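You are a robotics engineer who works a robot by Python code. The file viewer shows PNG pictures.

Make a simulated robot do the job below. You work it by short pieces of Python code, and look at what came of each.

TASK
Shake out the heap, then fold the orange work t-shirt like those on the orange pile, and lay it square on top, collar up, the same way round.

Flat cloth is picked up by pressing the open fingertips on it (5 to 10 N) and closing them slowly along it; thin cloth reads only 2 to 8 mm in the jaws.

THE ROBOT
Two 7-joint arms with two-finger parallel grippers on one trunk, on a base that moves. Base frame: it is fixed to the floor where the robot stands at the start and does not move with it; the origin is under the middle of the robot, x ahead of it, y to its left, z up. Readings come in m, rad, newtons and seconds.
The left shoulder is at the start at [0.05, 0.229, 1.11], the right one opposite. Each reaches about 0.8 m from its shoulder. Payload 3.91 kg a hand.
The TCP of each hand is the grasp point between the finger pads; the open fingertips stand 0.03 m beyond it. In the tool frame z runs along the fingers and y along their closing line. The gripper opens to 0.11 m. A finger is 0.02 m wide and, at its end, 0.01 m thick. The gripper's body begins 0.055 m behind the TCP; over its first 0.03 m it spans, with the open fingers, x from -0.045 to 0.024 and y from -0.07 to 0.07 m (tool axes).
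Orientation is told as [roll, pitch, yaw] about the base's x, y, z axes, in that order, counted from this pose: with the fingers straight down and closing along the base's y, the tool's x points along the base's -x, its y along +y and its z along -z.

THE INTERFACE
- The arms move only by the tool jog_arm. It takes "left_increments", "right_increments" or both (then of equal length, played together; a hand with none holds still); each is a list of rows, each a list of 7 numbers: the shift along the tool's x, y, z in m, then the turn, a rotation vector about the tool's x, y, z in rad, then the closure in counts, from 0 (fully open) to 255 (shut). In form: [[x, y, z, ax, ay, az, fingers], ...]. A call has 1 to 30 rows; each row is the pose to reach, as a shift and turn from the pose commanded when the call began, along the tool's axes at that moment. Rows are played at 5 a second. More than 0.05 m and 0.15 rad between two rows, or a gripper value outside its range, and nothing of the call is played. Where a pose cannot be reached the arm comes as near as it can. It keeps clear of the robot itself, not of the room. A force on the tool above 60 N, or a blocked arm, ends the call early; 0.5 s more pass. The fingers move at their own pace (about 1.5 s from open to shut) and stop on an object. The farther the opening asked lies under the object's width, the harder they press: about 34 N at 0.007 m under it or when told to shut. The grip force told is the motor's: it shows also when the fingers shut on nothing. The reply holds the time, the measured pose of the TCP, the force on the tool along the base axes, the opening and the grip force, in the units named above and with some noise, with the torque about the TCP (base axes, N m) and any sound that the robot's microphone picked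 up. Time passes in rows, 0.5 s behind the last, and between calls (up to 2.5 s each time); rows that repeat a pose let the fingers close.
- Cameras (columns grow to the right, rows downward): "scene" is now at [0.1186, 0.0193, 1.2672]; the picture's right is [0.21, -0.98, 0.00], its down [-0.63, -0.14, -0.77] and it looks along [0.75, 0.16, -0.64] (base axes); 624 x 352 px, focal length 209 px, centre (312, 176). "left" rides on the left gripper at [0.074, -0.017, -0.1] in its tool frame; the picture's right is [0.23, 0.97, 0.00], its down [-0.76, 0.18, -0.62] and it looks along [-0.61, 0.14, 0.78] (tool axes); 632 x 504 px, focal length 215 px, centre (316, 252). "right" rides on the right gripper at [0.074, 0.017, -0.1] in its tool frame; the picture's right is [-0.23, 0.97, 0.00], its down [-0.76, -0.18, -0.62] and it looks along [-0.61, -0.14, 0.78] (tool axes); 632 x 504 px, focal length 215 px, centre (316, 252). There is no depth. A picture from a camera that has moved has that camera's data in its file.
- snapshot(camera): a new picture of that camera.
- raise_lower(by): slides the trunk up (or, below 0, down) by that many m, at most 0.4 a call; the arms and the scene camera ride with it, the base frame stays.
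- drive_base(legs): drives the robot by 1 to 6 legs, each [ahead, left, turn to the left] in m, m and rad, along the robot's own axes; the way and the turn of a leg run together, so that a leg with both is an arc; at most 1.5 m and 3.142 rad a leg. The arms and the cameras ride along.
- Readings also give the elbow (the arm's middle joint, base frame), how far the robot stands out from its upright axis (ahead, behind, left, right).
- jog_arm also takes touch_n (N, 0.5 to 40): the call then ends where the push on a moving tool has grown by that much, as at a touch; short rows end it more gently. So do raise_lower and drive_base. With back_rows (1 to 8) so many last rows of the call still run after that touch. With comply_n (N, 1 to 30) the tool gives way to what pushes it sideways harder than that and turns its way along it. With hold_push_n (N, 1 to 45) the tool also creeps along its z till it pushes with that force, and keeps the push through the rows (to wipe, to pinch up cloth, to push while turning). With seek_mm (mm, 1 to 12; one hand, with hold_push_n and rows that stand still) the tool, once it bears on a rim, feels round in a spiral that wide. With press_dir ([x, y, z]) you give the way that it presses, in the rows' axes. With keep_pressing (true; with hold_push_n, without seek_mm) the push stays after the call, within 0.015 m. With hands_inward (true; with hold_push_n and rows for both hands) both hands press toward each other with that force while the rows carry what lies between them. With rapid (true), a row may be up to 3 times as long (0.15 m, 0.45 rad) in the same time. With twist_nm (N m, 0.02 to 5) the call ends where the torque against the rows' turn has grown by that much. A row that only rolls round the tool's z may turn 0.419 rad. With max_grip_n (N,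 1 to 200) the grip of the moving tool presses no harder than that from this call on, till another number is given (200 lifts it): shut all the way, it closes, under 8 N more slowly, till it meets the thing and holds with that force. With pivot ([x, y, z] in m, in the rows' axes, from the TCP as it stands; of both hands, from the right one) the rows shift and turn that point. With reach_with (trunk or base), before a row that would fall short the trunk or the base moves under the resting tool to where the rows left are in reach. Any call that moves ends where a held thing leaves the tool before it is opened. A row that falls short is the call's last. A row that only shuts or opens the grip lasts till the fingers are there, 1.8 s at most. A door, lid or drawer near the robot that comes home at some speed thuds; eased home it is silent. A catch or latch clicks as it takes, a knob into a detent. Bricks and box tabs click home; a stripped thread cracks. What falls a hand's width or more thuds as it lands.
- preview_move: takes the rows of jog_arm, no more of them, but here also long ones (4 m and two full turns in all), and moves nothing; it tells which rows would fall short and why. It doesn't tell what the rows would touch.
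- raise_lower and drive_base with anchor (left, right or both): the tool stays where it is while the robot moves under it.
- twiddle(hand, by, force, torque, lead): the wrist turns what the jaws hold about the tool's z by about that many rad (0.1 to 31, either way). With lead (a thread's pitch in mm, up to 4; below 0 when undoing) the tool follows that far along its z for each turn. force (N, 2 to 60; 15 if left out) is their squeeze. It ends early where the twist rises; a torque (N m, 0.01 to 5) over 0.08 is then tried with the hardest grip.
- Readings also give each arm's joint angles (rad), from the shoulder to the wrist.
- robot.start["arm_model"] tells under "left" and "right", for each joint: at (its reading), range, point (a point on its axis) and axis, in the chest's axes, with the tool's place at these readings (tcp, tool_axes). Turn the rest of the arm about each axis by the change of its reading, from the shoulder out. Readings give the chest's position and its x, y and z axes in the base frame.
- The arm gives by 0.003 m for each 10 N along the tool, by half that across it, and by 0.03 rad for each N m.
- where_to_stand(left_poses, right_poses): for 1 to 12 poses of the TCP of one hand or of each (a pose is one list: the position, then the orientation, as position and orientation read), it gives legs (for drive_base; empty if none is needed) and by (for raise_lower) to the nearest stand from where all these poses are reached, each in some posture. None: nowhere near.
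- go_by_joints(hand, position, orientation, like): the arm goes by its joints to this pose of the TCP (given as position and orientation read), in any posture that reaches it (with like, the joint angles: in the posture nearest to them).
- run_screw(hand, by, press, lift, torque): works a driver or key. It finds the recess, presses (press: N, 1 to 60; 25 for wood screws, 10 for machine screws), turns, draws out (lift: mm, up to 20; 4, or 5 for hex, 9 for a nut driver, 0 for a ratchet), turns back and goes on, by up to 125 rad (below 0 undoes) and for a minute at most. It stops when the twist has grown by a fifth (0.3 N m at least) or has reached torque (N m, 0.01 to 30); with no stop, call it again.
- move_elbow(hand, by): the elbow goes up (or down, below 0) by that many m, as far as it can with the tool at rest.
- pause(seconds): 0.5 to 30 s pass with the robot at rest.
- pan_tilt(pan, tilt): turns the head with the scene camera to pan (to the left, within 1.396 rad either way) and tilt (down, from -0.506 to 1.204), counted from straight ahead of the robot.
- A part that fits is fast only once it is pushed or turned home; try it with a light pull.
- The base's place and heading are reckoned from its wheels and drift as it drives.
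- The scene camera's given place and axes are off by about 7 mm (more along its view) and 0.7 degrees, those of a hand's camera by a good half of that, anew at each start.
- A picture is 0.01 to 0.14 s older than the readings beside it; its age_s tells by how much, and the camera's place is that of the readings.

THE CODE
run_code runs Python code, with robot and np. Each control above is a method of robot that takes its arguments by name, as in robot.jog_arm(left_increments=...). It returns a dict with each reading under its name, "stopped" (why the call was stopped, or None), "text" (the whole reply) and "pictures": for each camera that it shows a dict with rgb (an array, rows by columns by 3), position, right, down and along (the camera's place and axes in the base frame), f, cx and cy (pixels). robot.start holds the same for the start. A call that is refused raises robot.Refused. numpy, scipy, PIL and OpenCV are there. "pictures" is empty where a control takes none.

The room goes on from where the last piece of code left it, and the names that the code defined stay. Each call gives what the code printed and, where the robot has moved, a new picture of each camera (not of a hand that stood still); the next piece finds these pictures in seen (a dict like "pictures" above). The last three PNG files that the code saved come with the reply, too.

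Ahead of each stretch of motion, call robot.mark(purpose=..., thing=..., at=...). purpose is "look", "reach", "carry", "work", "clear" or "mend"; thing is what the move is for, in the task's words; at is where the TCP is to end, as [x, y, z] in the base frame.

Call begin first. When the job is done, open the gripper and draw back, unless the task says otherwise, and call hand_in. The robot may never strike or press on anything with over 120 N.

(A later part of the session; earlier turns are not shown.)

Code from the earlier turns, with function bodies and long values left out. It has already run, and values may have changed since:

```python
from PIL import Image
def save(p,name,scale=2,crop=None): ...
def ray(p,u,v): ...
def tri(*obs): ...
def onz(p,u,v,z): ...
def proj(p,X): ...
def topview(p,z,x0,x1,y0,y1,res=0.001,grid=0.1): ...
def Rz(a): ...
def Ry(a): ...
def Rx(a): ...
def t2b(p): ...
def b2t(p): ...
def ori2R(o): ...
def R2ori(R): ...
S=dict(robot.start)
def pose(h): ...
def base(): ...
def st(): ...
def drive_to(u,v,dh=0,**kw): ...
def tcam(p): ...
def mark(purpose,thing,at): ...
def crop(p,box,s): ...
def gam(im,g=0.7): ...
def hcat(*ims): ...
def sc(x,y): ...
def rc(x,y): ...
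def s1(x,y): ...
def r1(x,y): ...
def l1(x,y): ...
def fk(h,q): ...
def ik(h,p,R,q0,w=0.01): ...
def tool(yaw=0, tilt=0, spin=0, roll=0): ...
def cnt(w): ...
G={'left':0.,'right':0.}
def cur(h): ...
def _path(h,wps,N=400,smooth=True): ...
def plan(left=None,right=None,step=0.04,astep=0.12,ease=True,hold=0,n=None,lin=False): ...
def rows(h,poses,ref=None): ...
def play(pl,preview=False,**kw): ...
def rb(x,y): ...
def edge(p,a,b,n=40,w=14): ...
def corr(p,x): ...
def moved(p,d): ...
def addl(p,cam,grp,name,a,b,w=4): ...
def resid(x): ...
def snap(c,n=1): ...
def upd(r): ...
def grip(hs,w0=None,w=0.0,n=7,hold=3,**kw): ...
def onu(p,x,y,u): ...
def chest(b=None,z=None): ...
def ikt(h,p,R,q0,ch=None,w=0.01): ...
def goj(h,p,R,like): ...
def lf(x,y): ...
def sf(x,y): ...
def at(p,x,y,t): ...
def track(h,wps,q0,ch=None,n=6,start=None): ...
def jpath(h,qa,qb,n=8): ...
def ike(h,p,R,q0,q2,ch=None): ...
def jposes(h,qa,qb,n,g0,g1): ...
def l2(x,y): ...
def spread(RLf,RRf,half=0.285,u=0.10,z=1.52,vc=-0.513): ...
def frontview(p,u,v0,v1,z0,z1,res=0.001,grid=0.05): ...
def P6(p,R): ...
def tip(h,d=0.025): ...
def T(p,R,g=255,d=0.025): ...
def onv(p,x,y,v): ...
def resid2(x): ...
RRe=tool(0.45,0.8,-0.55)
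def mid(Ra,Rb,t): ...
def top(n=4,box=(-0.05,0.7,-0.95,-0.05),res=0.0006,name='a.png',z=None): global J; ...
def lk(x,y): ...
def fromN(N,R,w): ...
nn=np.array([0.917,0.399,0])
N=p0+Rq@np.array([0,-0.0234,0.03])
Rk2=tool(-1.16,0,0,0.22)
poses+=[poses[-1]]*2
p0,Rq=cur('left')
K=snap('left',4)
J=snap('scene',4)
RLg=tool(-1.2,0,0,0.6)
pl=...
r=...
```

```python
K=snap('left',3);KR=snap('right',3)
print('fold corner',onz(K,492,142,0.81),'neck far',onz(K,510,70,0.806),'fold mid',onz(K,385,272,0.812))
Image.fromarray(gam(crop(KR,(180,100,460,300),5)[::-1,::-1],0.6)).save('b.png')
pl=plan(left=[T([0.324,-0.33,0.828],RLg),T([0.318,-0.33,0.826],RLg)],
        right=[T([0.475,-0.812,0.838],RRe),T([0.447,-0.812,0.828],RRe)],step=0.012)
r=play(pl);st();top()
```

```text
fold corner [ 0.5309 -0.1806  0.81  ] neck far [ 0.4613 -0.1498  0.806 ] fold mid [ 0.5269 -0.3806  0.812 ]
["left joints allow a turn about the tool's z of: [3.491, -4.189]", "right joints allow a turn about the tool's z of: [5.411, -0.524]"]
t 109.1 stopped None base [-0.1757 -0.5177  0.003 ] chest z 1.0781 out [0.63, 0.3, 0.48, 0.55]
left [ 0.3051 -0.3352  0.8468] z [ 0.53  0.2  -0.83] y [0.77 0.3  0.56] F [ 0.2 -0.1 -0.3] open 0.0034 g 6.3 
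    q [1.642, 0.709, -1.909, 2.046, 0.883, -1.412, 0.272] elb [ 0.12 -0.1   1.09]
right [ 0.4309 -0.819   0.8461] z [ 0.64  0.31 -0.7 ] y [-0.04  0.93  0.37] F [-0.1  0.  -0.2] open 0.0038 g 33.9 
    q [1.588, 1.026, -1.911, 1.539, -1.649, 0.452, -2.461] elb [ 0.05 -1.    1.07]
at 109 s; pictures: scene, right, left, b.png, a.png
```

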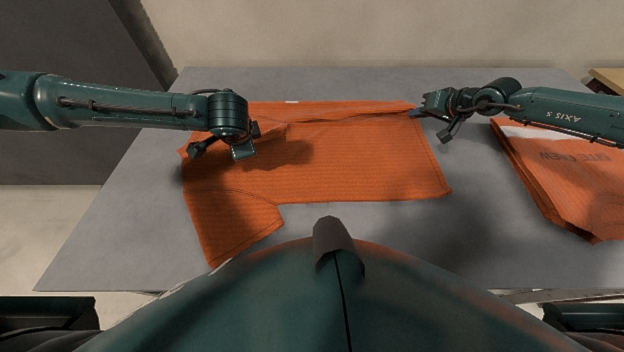

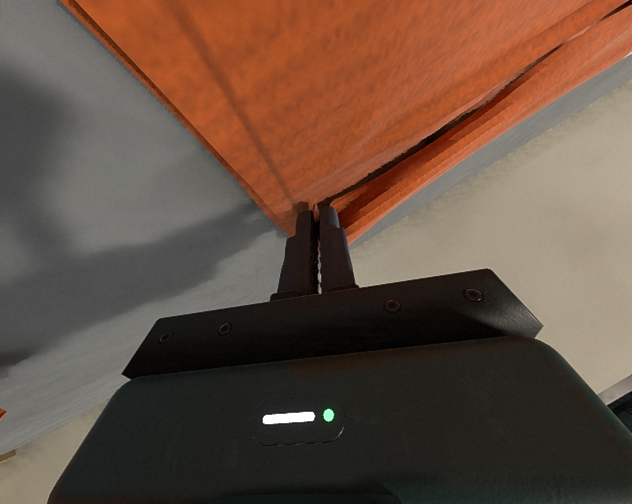

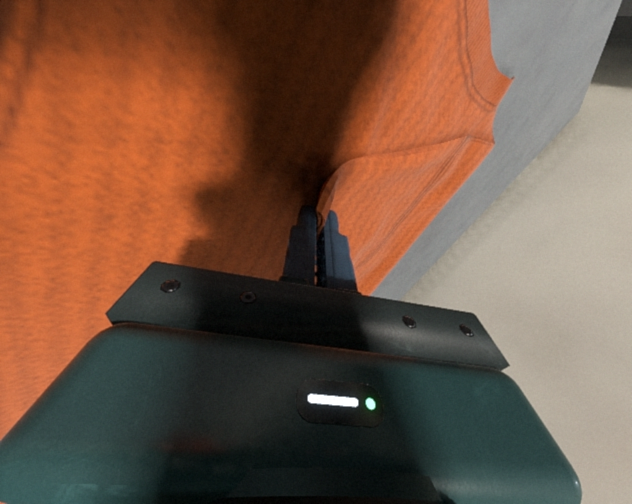

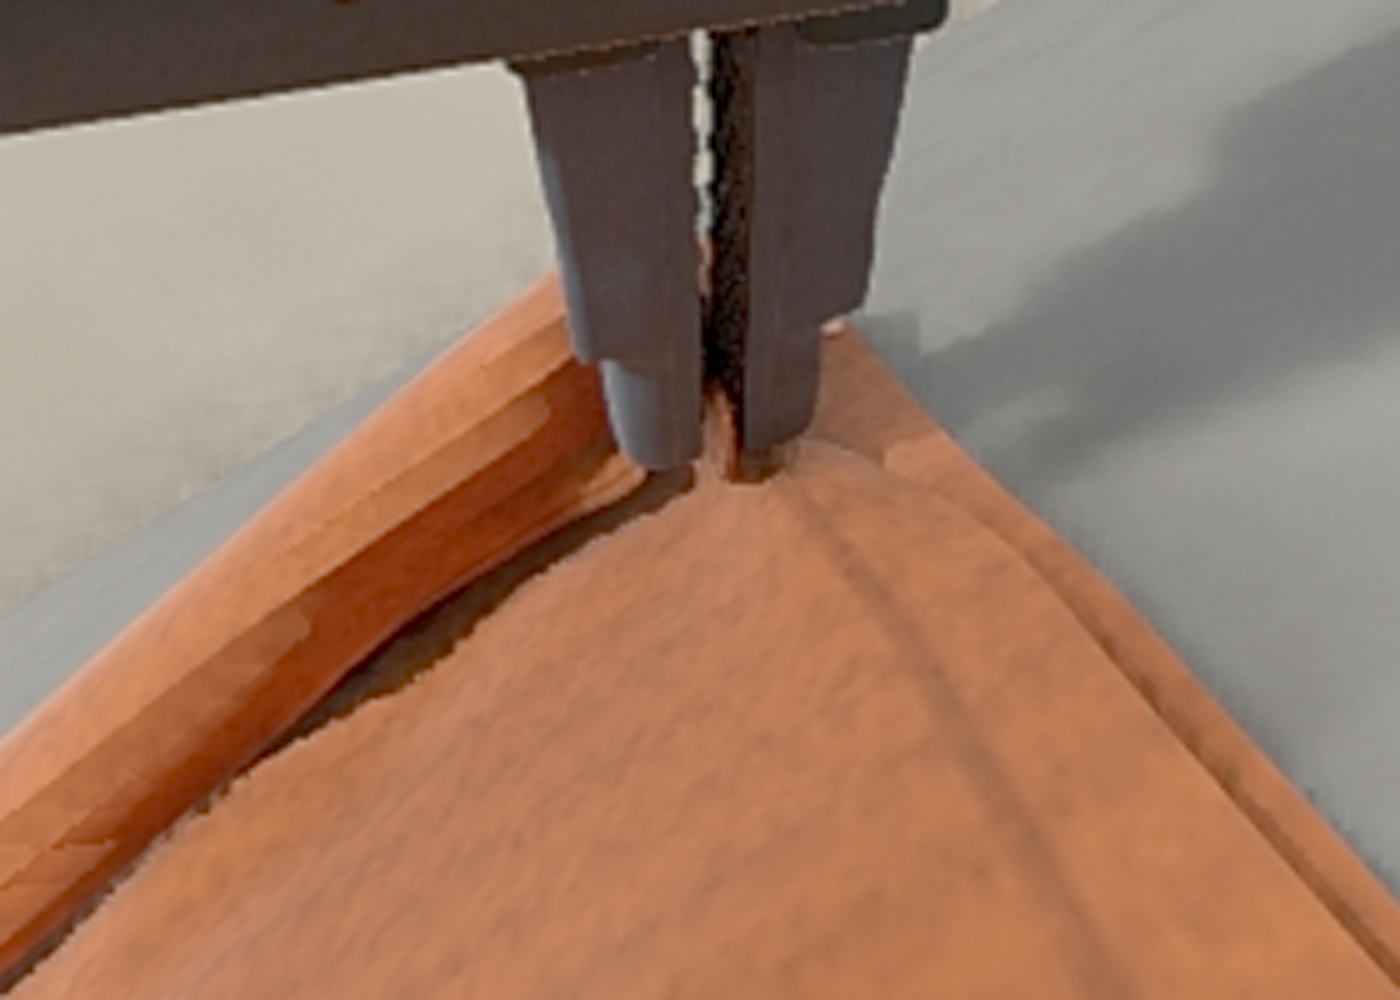

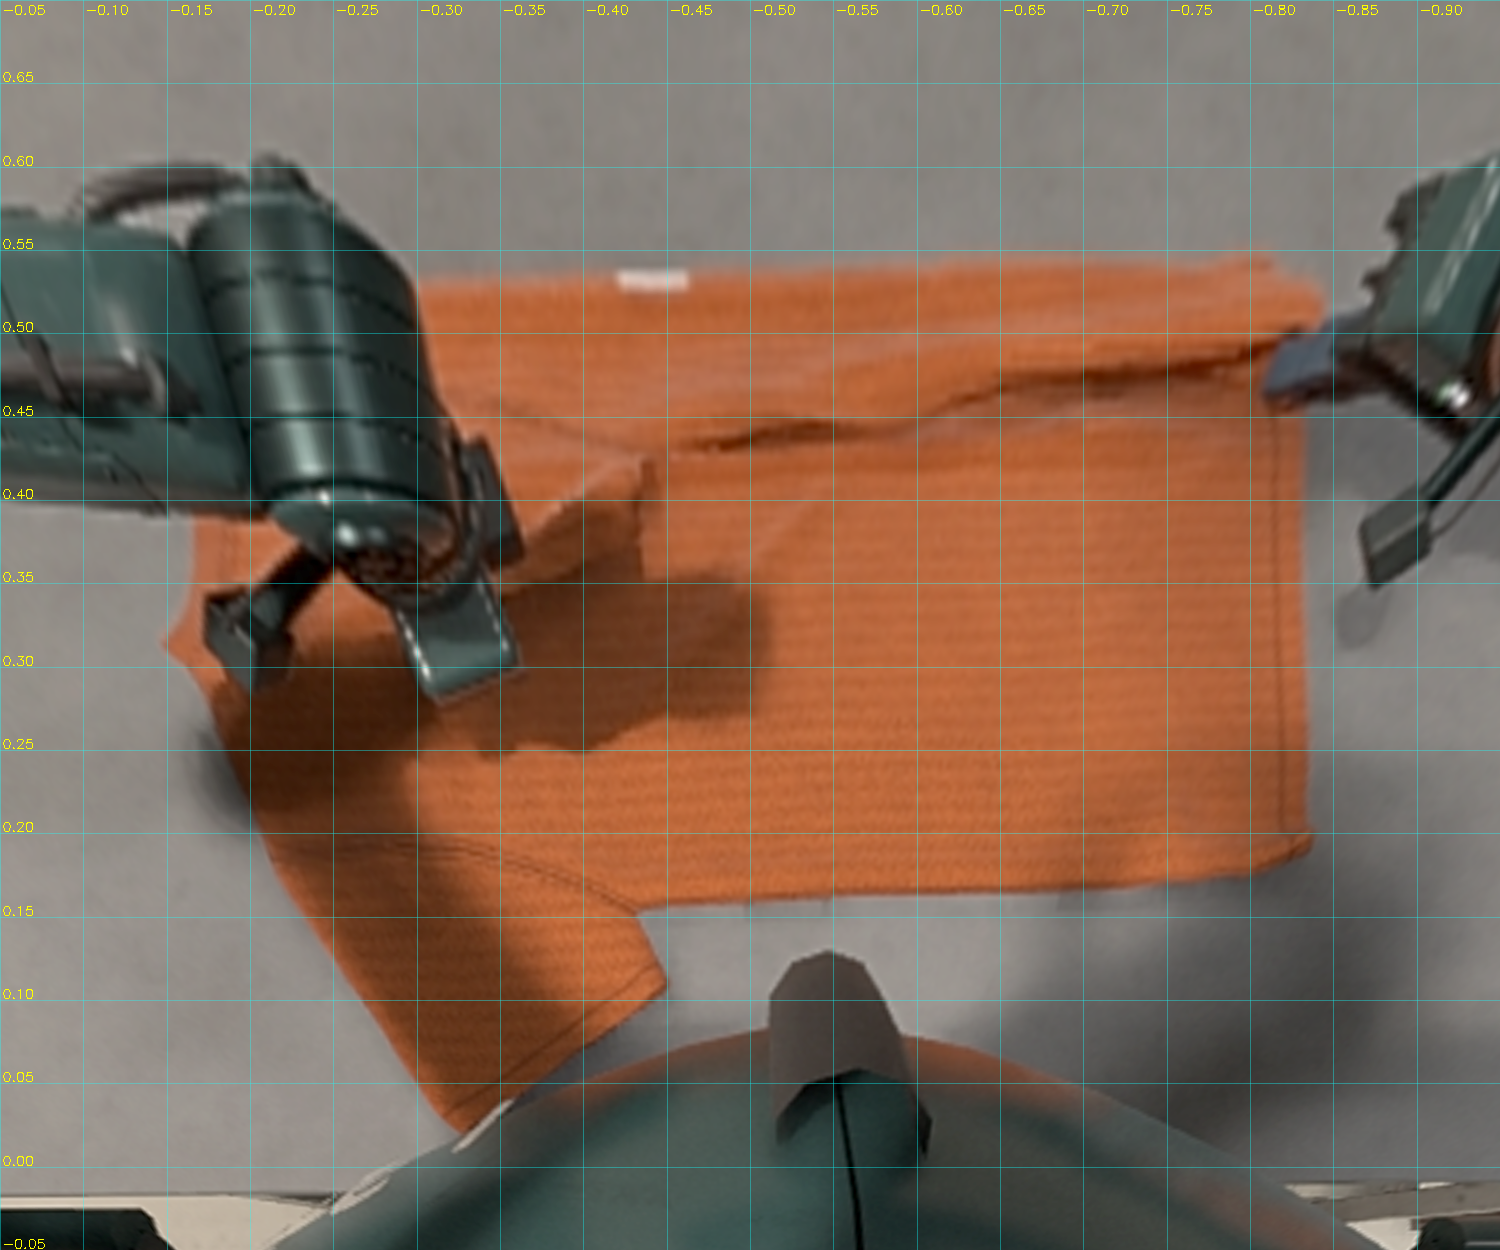

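```python
mark('work','fold the far side of the t-shirt in',T([0.44,-0.812,0.826],RRe)[0])
r=play(plan(right=[T([0.44,-0.814,0.858],RRe),T([0.418,-0.814,0.852],RRe),T([0.44,-0.812,0.826],RRe)],step=0.014))
mark('clear','far side of the t-shirt',[0.36,-0.87,0.93])
r=grip(['left','right'],w=0.022,n=2,hold=1)
pl0,Rl0=cur('left');pr0,Rr0=cur('right')
RLn=tool(-0.95,0);RRn=tool(-1.57,0)
pl=plan(left=[(pl0-0.035*Rl0[:,2]+[-0.005,0,0],Rl0,cnt(0.022)),([0.22,-0.31,0.93],mid(Rl0,RLn,0.8),cnt(0.036))],
        right=[(pr0-0.03*Rr0[:,2]+[0,-0.02,0],Rr0,cnt(0.022)),([0.30,-0.87,0.93],tool(-0.5,0.3),cnt(0.036))],step=0.03)
r=play(pl,preview=True)
if 'every row' in r['text']:
    r=play(pl);st();top()
```

```text
["right joints allow a turn about the tool's z of: [5.411, -0.524]"]
9 rows: every row is in reach
["left joints allow a turn about the tool's z of: [3.142, -2.793]", "right joints allow a turn about the tool's z of: [4.887, -1.047]"]
t 119.2 stopped None base [-0.1757 -0.5177  0.003 ] chest z 1.0769 out [0.51, 0.3, 0.53, 0.57]
left [ 0.2194 -0.3101  0.9301] z [ 0.11  0.06 -0.99] y [0.83 0.54 0.12] F [ 0.1 -0.  -0.2] open 0.0358 g 0.1 
    q [1.791, 0.929, -1.679, 2.128, 1.595, -1.573, 0.19] elb [ 0.07 -0.05  1.12]
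right [ 0.3    -0.8694  0.9308] z [ 0.26 -0.15 -0.96] y [ 0.48  0.88 -0.  ] F [0.3 0.3 0.1] open 0.0364 g 0.1 
    q [1.951, 1.152, -1.923, 1.881, -1.709, 1.424, -1.909] elb [ 0.01 -1.02  1.12]
at 119 s; pictures: scene, right, left, a.png
```

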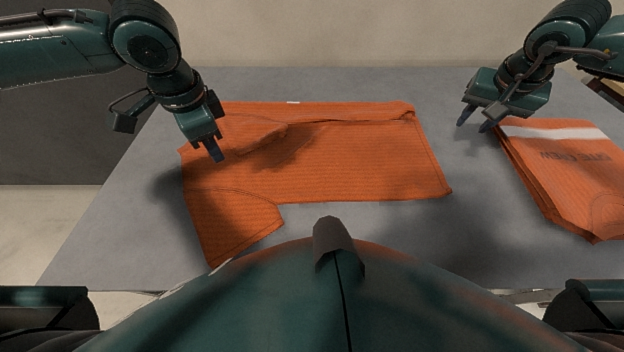

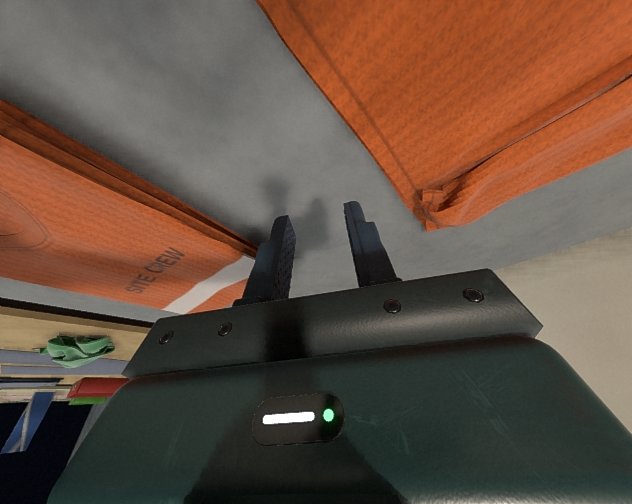

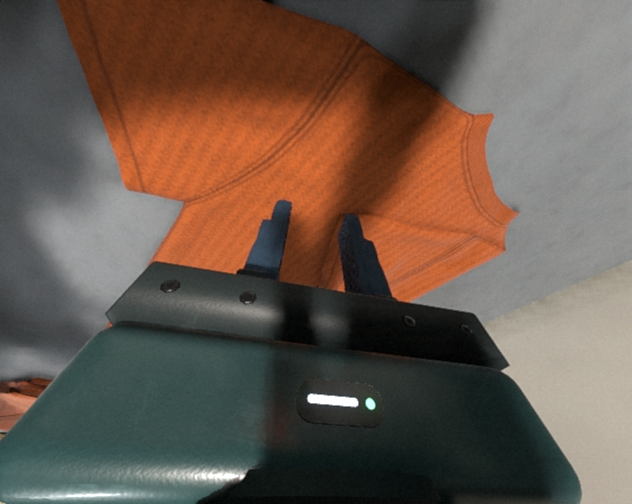

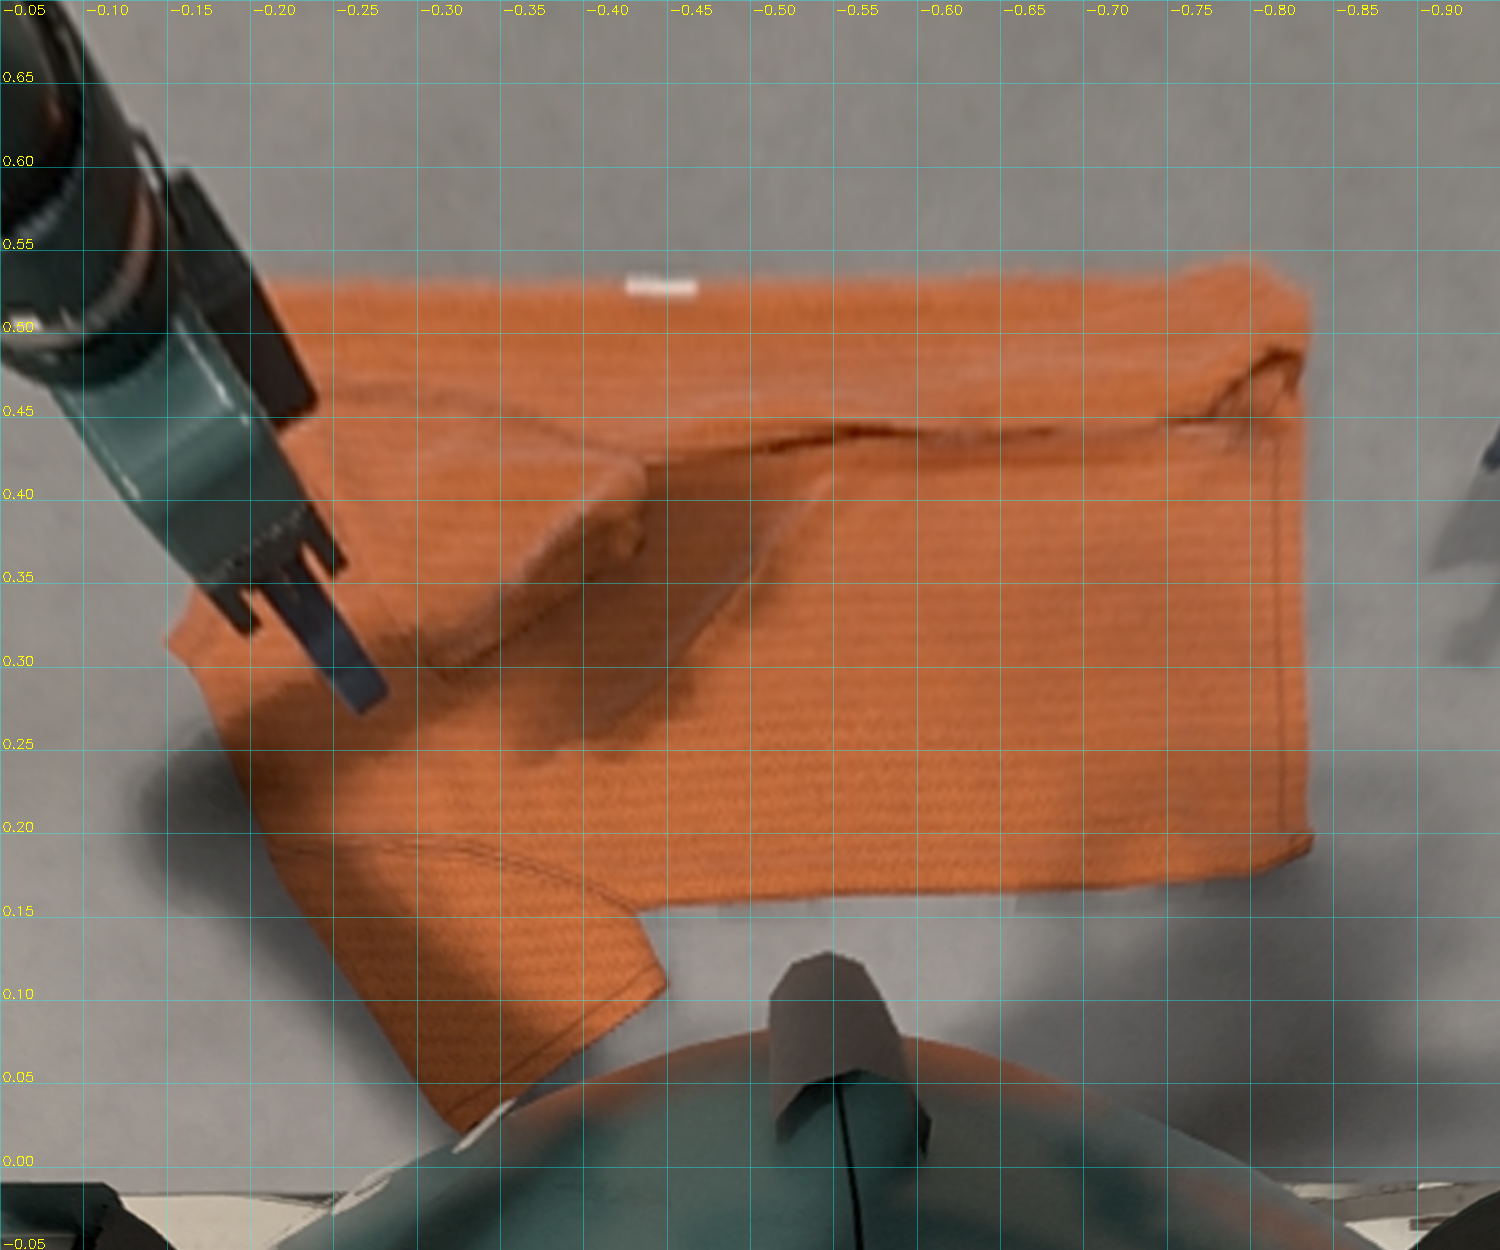

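```python
K=snap('left',4);KR=snap('right',4)
Image.fromarray(gam(crop(KR,(370,130,540,260),8)[::-1,::-1],0.7)).save('b.png')
Image.fromarray(gam(topview(K,0.806,-0.02,0.6,-0.55,-0.1,0.0006,0.05),0.8)).save('a.png')
print(onz(K,127,189,0.805),onz(K,60,0,0.805),onz(K,493,114,0.805),onz(K,519,212,0.805),onz(K,506,250,0.808),onz(K,360,38,0.805))
for cz in(1.13,1.17,1.21):
    ch=chest([-0.1757,-0.5177,0],cz)
    for nm,h,p,R in[('pinch','left',[0.062,-0.345,0.834],tool(-0.95,0)),('end','left',[0.45,-0.345,0.85],tool(-1.6,0,0,0.1)),('pinch','right',[0.19,-0.81,0.834],tool(-1.57,0))]:
        q,e1,e2,el=ikt(h,p,R,S[h+'_joint angles'],ch);print(cz,nm,h,q.round(2),round(e1,3),round(e2,3),el.round(2))
```

```text
[ 0.1055 -0.4447  0.805 ] [ 0.0355 -0.3402  0.805 ] [ 0.3124 -0.1482  0.805 ] [ 0.4646 -0.1528  0.805 ] [ 0.5251 -0.1842  0.808 ] [ 0.1813 -0.2114  0.805 ]
1.13 pinch left [ 1.39  0.92 -1.91  2.49  1.14 -1.39  0.69] 0.006 0.024 [ 0.07 -0.05  1.09]
1.13 end left [ 1.47  0.34 -1.71  0.9   1.55 -1.29 -1.02] 0.0 0.0 [ 0.17 -0.2   1.1 ]
1.13 pinch right [ 1.64  1.18 -2.03  2.1  -1.75  1.22 -0.62] 0.0 0.0 [ 0.01 -1.03  1.13]
1.17 pinch left [ 1.26  0.91 -1.94  2.45  0.96 -1.35  0.69] 0.0 0.0 [ 0.07 -0.05  1.1 ]
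1.17 end left [ 1.4   0.3  -1.73  0.83  1.54 -1.22 -1.05] 0.0 0.0 [ 0.17 -0.21  1.12]
1.17 pinch right [ 1.53  1.14 -2.03  2.04 -1.83  1.14 -0.61] 0.0 0.0 [ 0.02 -1.02  1.15]
1.21 pinch left [ 1.17  0.89 -1.98  2.36  0.85 -1.29  0.68] 0.0 0.0 [ 0.06 -0.06  1.12]
1.21 end left [ 1.33  0.25 -1.73  0.72  1.53 -1.16 -1.1 ] 0.0 0.0 [ 0.17 -0.23  1.13]
1.21 pinch right [ 1.41  1.09 -2.03  1.97 -1.9   1.06 -0.59] 0.0 0.0 [ 0.03 -1.01  1.18]
at 119 s; pictures: b.png, a.png
```

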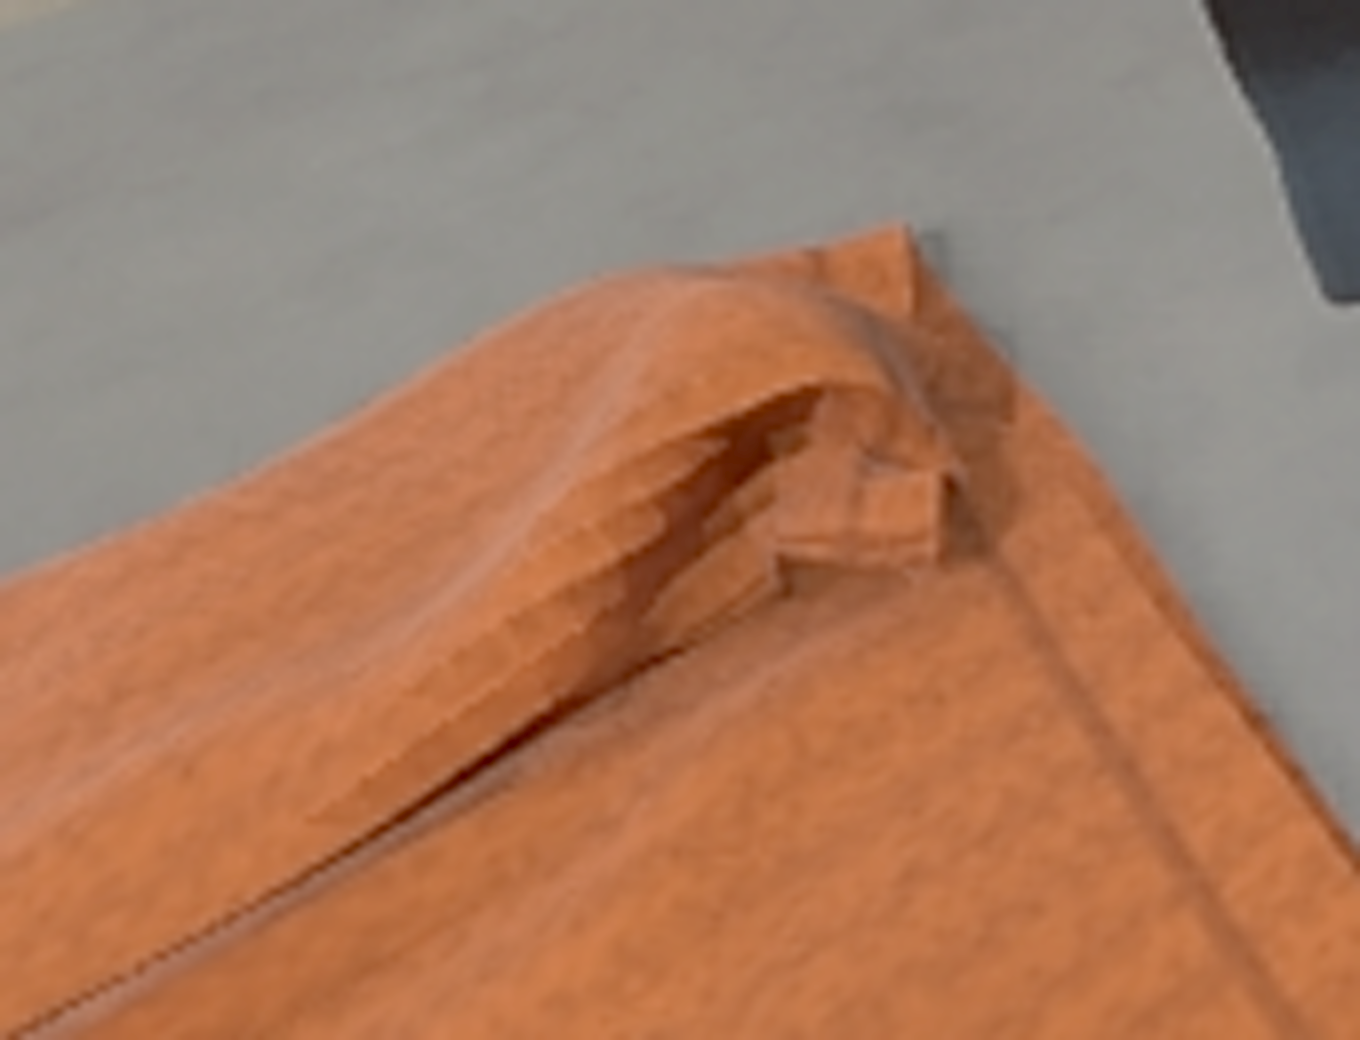

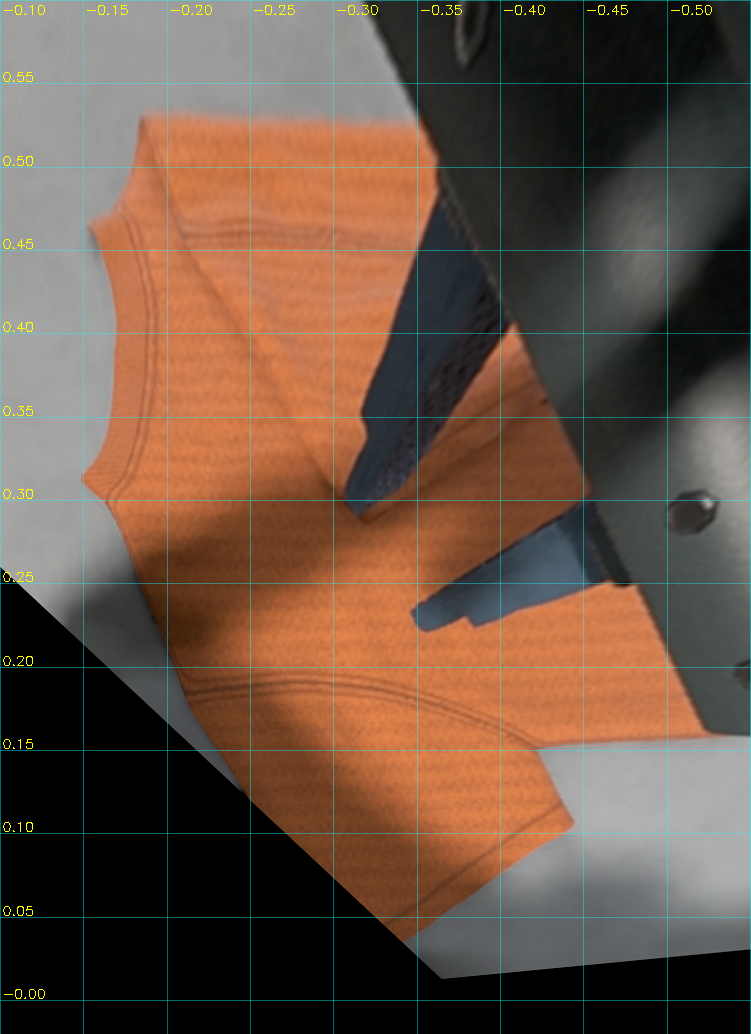

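```python
mark('reach','near cuff and near hem corner of the t-shirt',[0.054,-0.345,0.835])
r=upd(robot.raise_lower(by=0.12,anchor='both'));print(r['stopped'])
RLn=tool(-0.97,0);RRn=tool(-1.57,0)
pl=plan(left=[([0.12,-0.335,0.905],RLn,cnt(0.04)),([0.056,-0.344,0.865],RLn,cnt(0.04))],
        right=[([0.23,-0.84,0.91],tool(-1.2,0.1),cnt(0.04)),([0.19,-0.805,0.865],RRn,cnt(0.04))],step=0.03)
r=play(pl,preview=True)
if 'every row' in r['text']:
    r=play(pl);st()
    K=snap('left',4);KR=snap('right',4)
    Image.fromarray(gam(hcat(topview(K,0.804,-0.02,0.14,-0.44,-0.28,0.00025,0.01),topview(KR,0.805,0.12,0.28,-0.88,-0.72,0.00025,0.01)),0.7)).save('a.png')
```

```text
None
11 rows: every row is in reach
["left joints allow a turn about the tool's z of: [4.014, -2.443]", "right joints allow a turn about the tool's z of: [3.665, -2.443]"]
t 124.2 stopped None base [-0.1757 -0.5177  0.003 ] chest z 1.1978 out [0.42, 0.3, 0.53, 0.57]
left [ 0.0557 -0.3454  0.8662] z [ 0. -0. -1.] y [0.82 0.57 0.  ] F [0.  0.1 0.1] open 0.0389 g 0.1 
    q [1.323, 0.897, -2.0, 2.471, 0.967, -1.326, 0.714] elb [ 0.07 -0.06  1.14]
right [ 0.1896 -0.8047  0.8656] z [-0. -0. -1.] y [ 1.  0. -0.] F [-0.  -0.5  0. ] open 0.0394 g 0.1 
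    q [1.531, 1.134, -2.025, 2.046, -1.824, 1.15, -0.6] elb [ 0.02 -1.02  1.18]
at 124 s; pictures: scene, right, left, a.png
```

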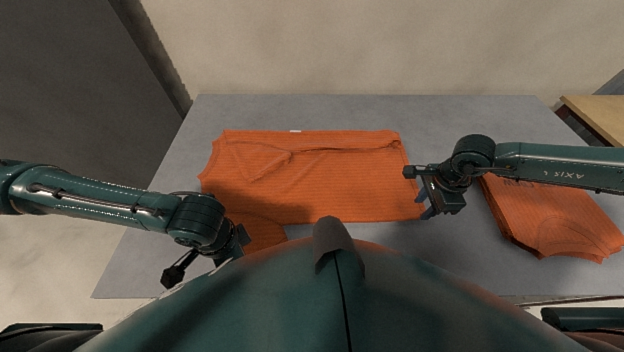

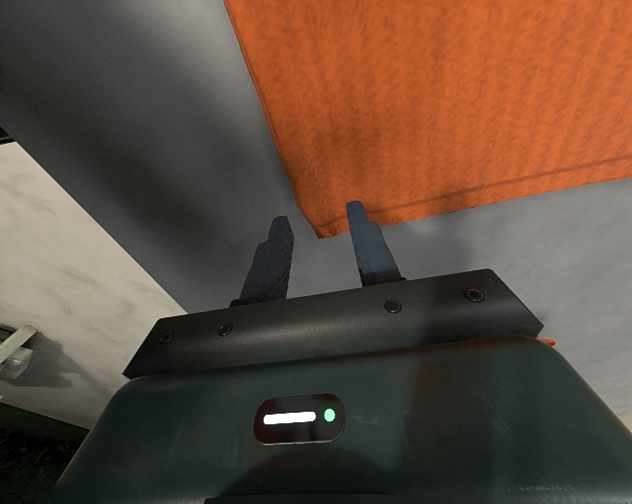

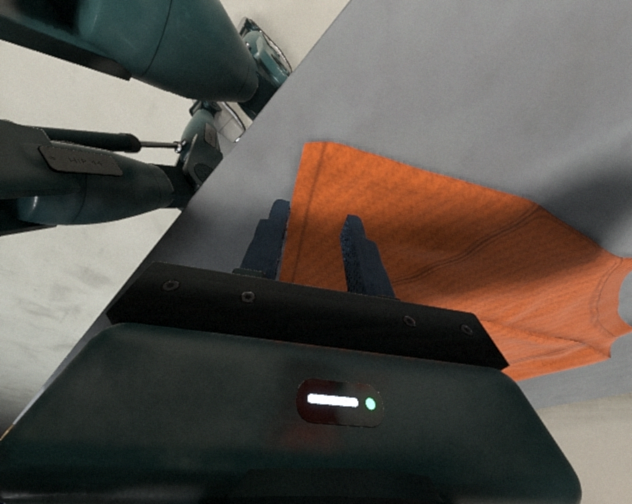

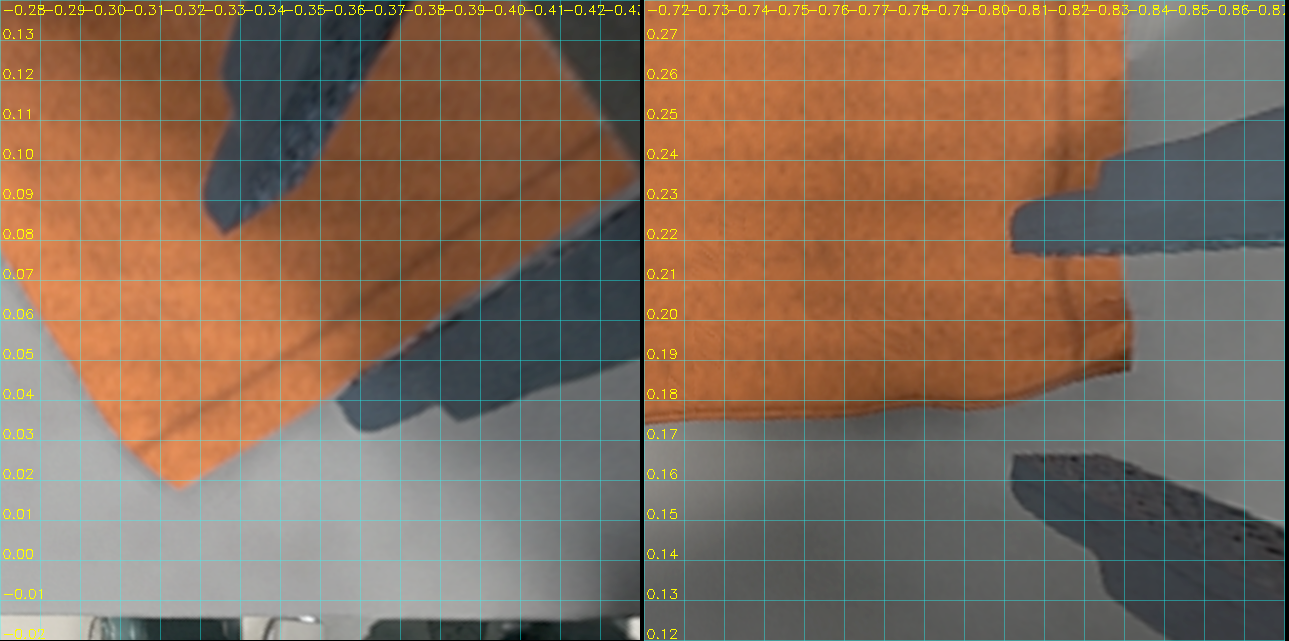

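```python
RLp=tool(-0.97,0,0,0.04);RRp=tool(-1.57,0,0,0.04)
r=play(plan(left=[([0.055,-0.345,0.842],RLp,cnt(0.04))],right=[([0.194,-0.807,0.842],RRp,cnt(0.04))],step=0.012))
mark('work','pinch the near cuff and hem corner',[0.07,-0.335,0.835])
def scoop(w0,n=7,pre=4,post=2,sgn=1,frac=1.0):
    rw=[[0,0,0,0,0,0,cnt(w0)]]*pre
    for i in range(n):
        t=(i+1)/n;w=w0*(1-t)
        rw.append([0,sgn*frac*(w0-max(w,0.005))/2,0,0,0,0,cnt(w) if i<n-1 else 255.])
    return rw+[rw[-1]]*post
rw=scoop(0.04,n=5,pre=5)
r=upd(robot.jog_arm(left_increments=rw,right_increments=rw,hold_push_n=4));G['left']=G['right']=255;print(r['text'].split('\n')[-3:]);st()
K=snap('left',2);KR=snap('right',2)
Image.fromarray(gam(hcat(crop(K,(200,100,440,300),3)[::-1,::-1],crop(KR,(200,100,440,300),3)[::-1,::-1]),0.7)).save('b.png')
```

```text
["left joints allow a turn about the tool's z of: [4.014, -3.142]", "right joints allow a turn about the tool's z of: [3.665, -2.443]"]
['chest position: [0.2995, -0.0579, 1.1977]', 'chest axes: [[0.9188, 0.3948, 0.0006], [-0.3948, 0.9188, -0.0001], [-0.0006, -0.0002, 1.0]]', 'head pan, tilt: [0.0, 0.951]']
t 128.2 stopped None base [-0.1757 -0.5177  0.003 ] chest z 1.1977 out [0.44, 0.3, 0.53, 0.56]
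left [ 0.0696 -0.3348  0.8334] z [ 0.03  0.02 -1.  ] y [0.82 0.56 0.04] F [-0.3  0.3  5.3] open 0.0049 g 5.0 
    q [1.267, 0.89, -2.037, 2.375, 0.876, -1.285, 0.675] elb [ 0.07 -0.06  1.13]
right [ 0.2125 -0.8066  0.8345] z [ 0.04  0.   -1.  ] y [ 1.   -0.    0.04] F [-0.7 -0.7  4.7] open 0.0038 g 34.1 
    q [1.48, 1.068, -2.054, 1.934, -1.873, 1.038, -0.6] elb [ 0.04 -1.01  1.17]
at 128 s; pictures: scene, right, left, b.png
```

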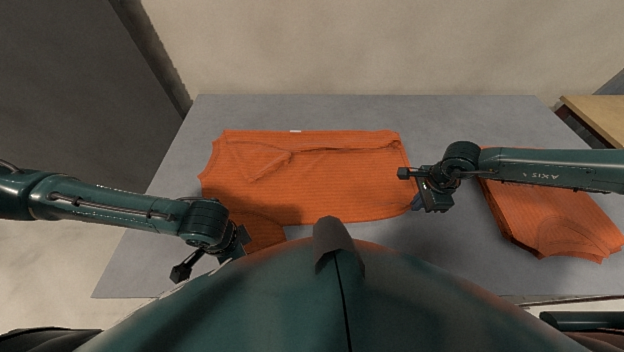

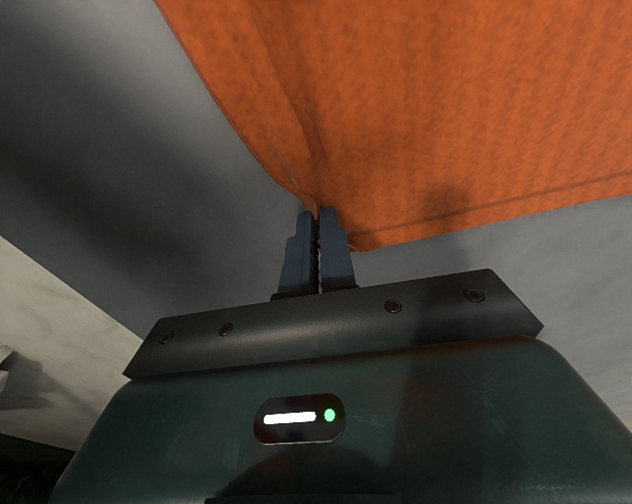

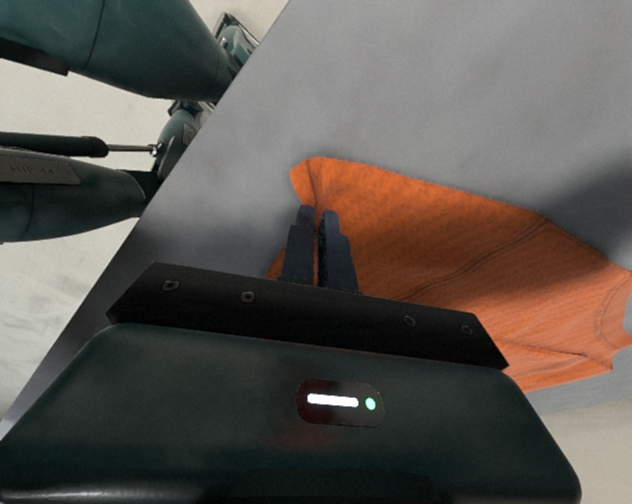

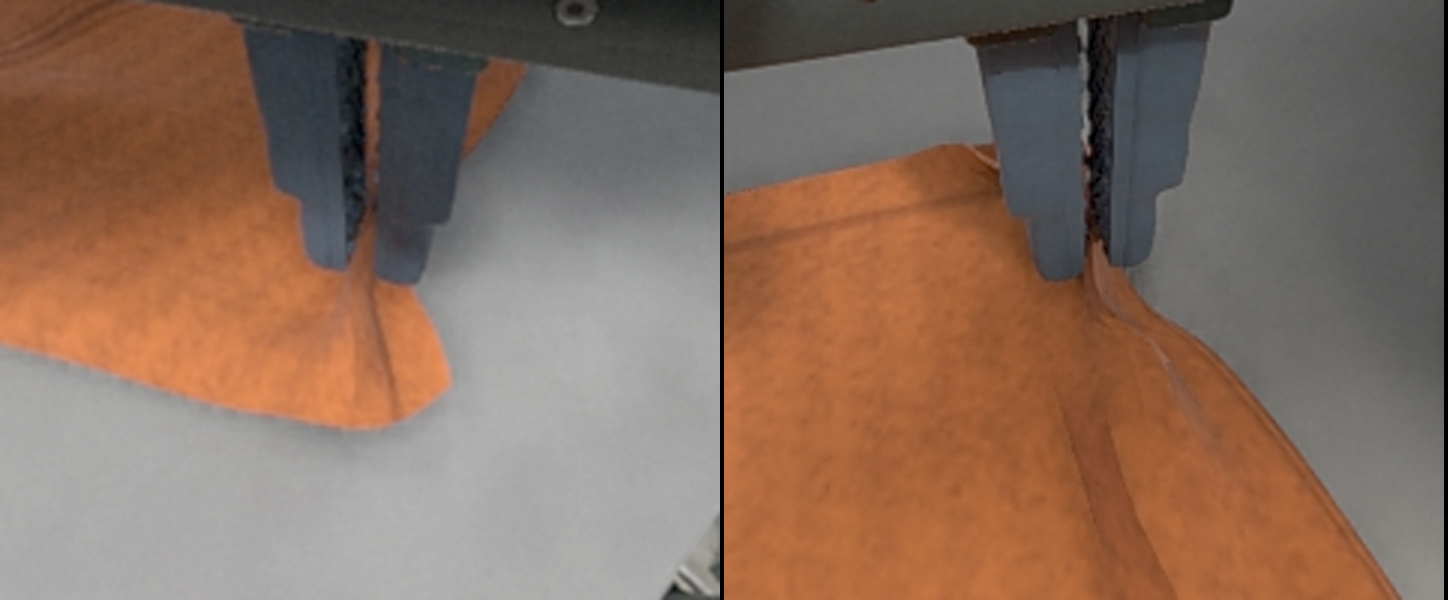

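```python
def T3(p,R,g=255): return T(p,R,g,0.03)
print(tip('left',0.03),tip('right',0.03))
mark('work','fold the near side of the t-shirt in',[0.425,-0.335,0.86])
pl=plan(left=[T3([0.125,-0.335,0.885],tool(-1.15,0,0,0.0)),T3([0.254,-0.335,0.972],tool(-1.55,0,0,-0.1)),T3([0.365,-0.335,0.92],tool(-1.85,0,0,-0.1)),T3([0.422,-0.335,0.83],tool(-2.0,0,0,-0.05))],
        right=[T3([0.222,-0.81,0.828],tool(-1.57,0,0,-0.05)),T3([0.257,-0.81,0.856],tool(-1.57,0,0,-0.3)),T3([0.285,-0.81,0.846],tool(-1.57,0,0,-0.45)),T3([0.30,-0.81,0.822],tool(-1.57,0,0,-0.6))],step=0.025)
r=play(pl,preview=True)
if 'every row' in r['text']:
    r=play(pl);st();top();save(gam(J['rgb']),'b.png',3)
```

```text
[ 0.0704 -0.3341  0.8034] [ 0.2137 -0.8065  0.8045]
22 rows: every row is in reach
["left joints allow a turn about the tool's z of: [1.396, -4.538]", "right joints allow a turn about the tool's z of: [4.363, -1.571]"]
t 133.0 stopped None base [-0.1757 -0.5177  0.003 ] chest z 1.1982 out [0.67, 0.3, 0.36, 0.4]
left [ 0.4232 -0.3339  0.8584] z [-0.05  0.02 -1.  ] y [ 0.91 -0.41 -0.05] F [-0.1  0.   0. ] open 0.0047 g 4.3 
    q [1.37, 0.274, -1.738, 0.75, 1.604, -1.33, -1.51] elb [ 0.17 -0.22  1.13]
right [ 0.3169 -0.8098  0.8452] z [-0.57 -0.   -0.82] y [ 0.82  0.   -0.57] F [ 0.1 -0.6  0.2] open 0.0038 g 33.6 
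    q [1.346, 0.424, -1.934, 0.675, -1.204, 1.716, -1.354] elb [ 0.15 -0.85  1.13]
at 133 s; pictures: scene, right, left, a.png, b.png
```

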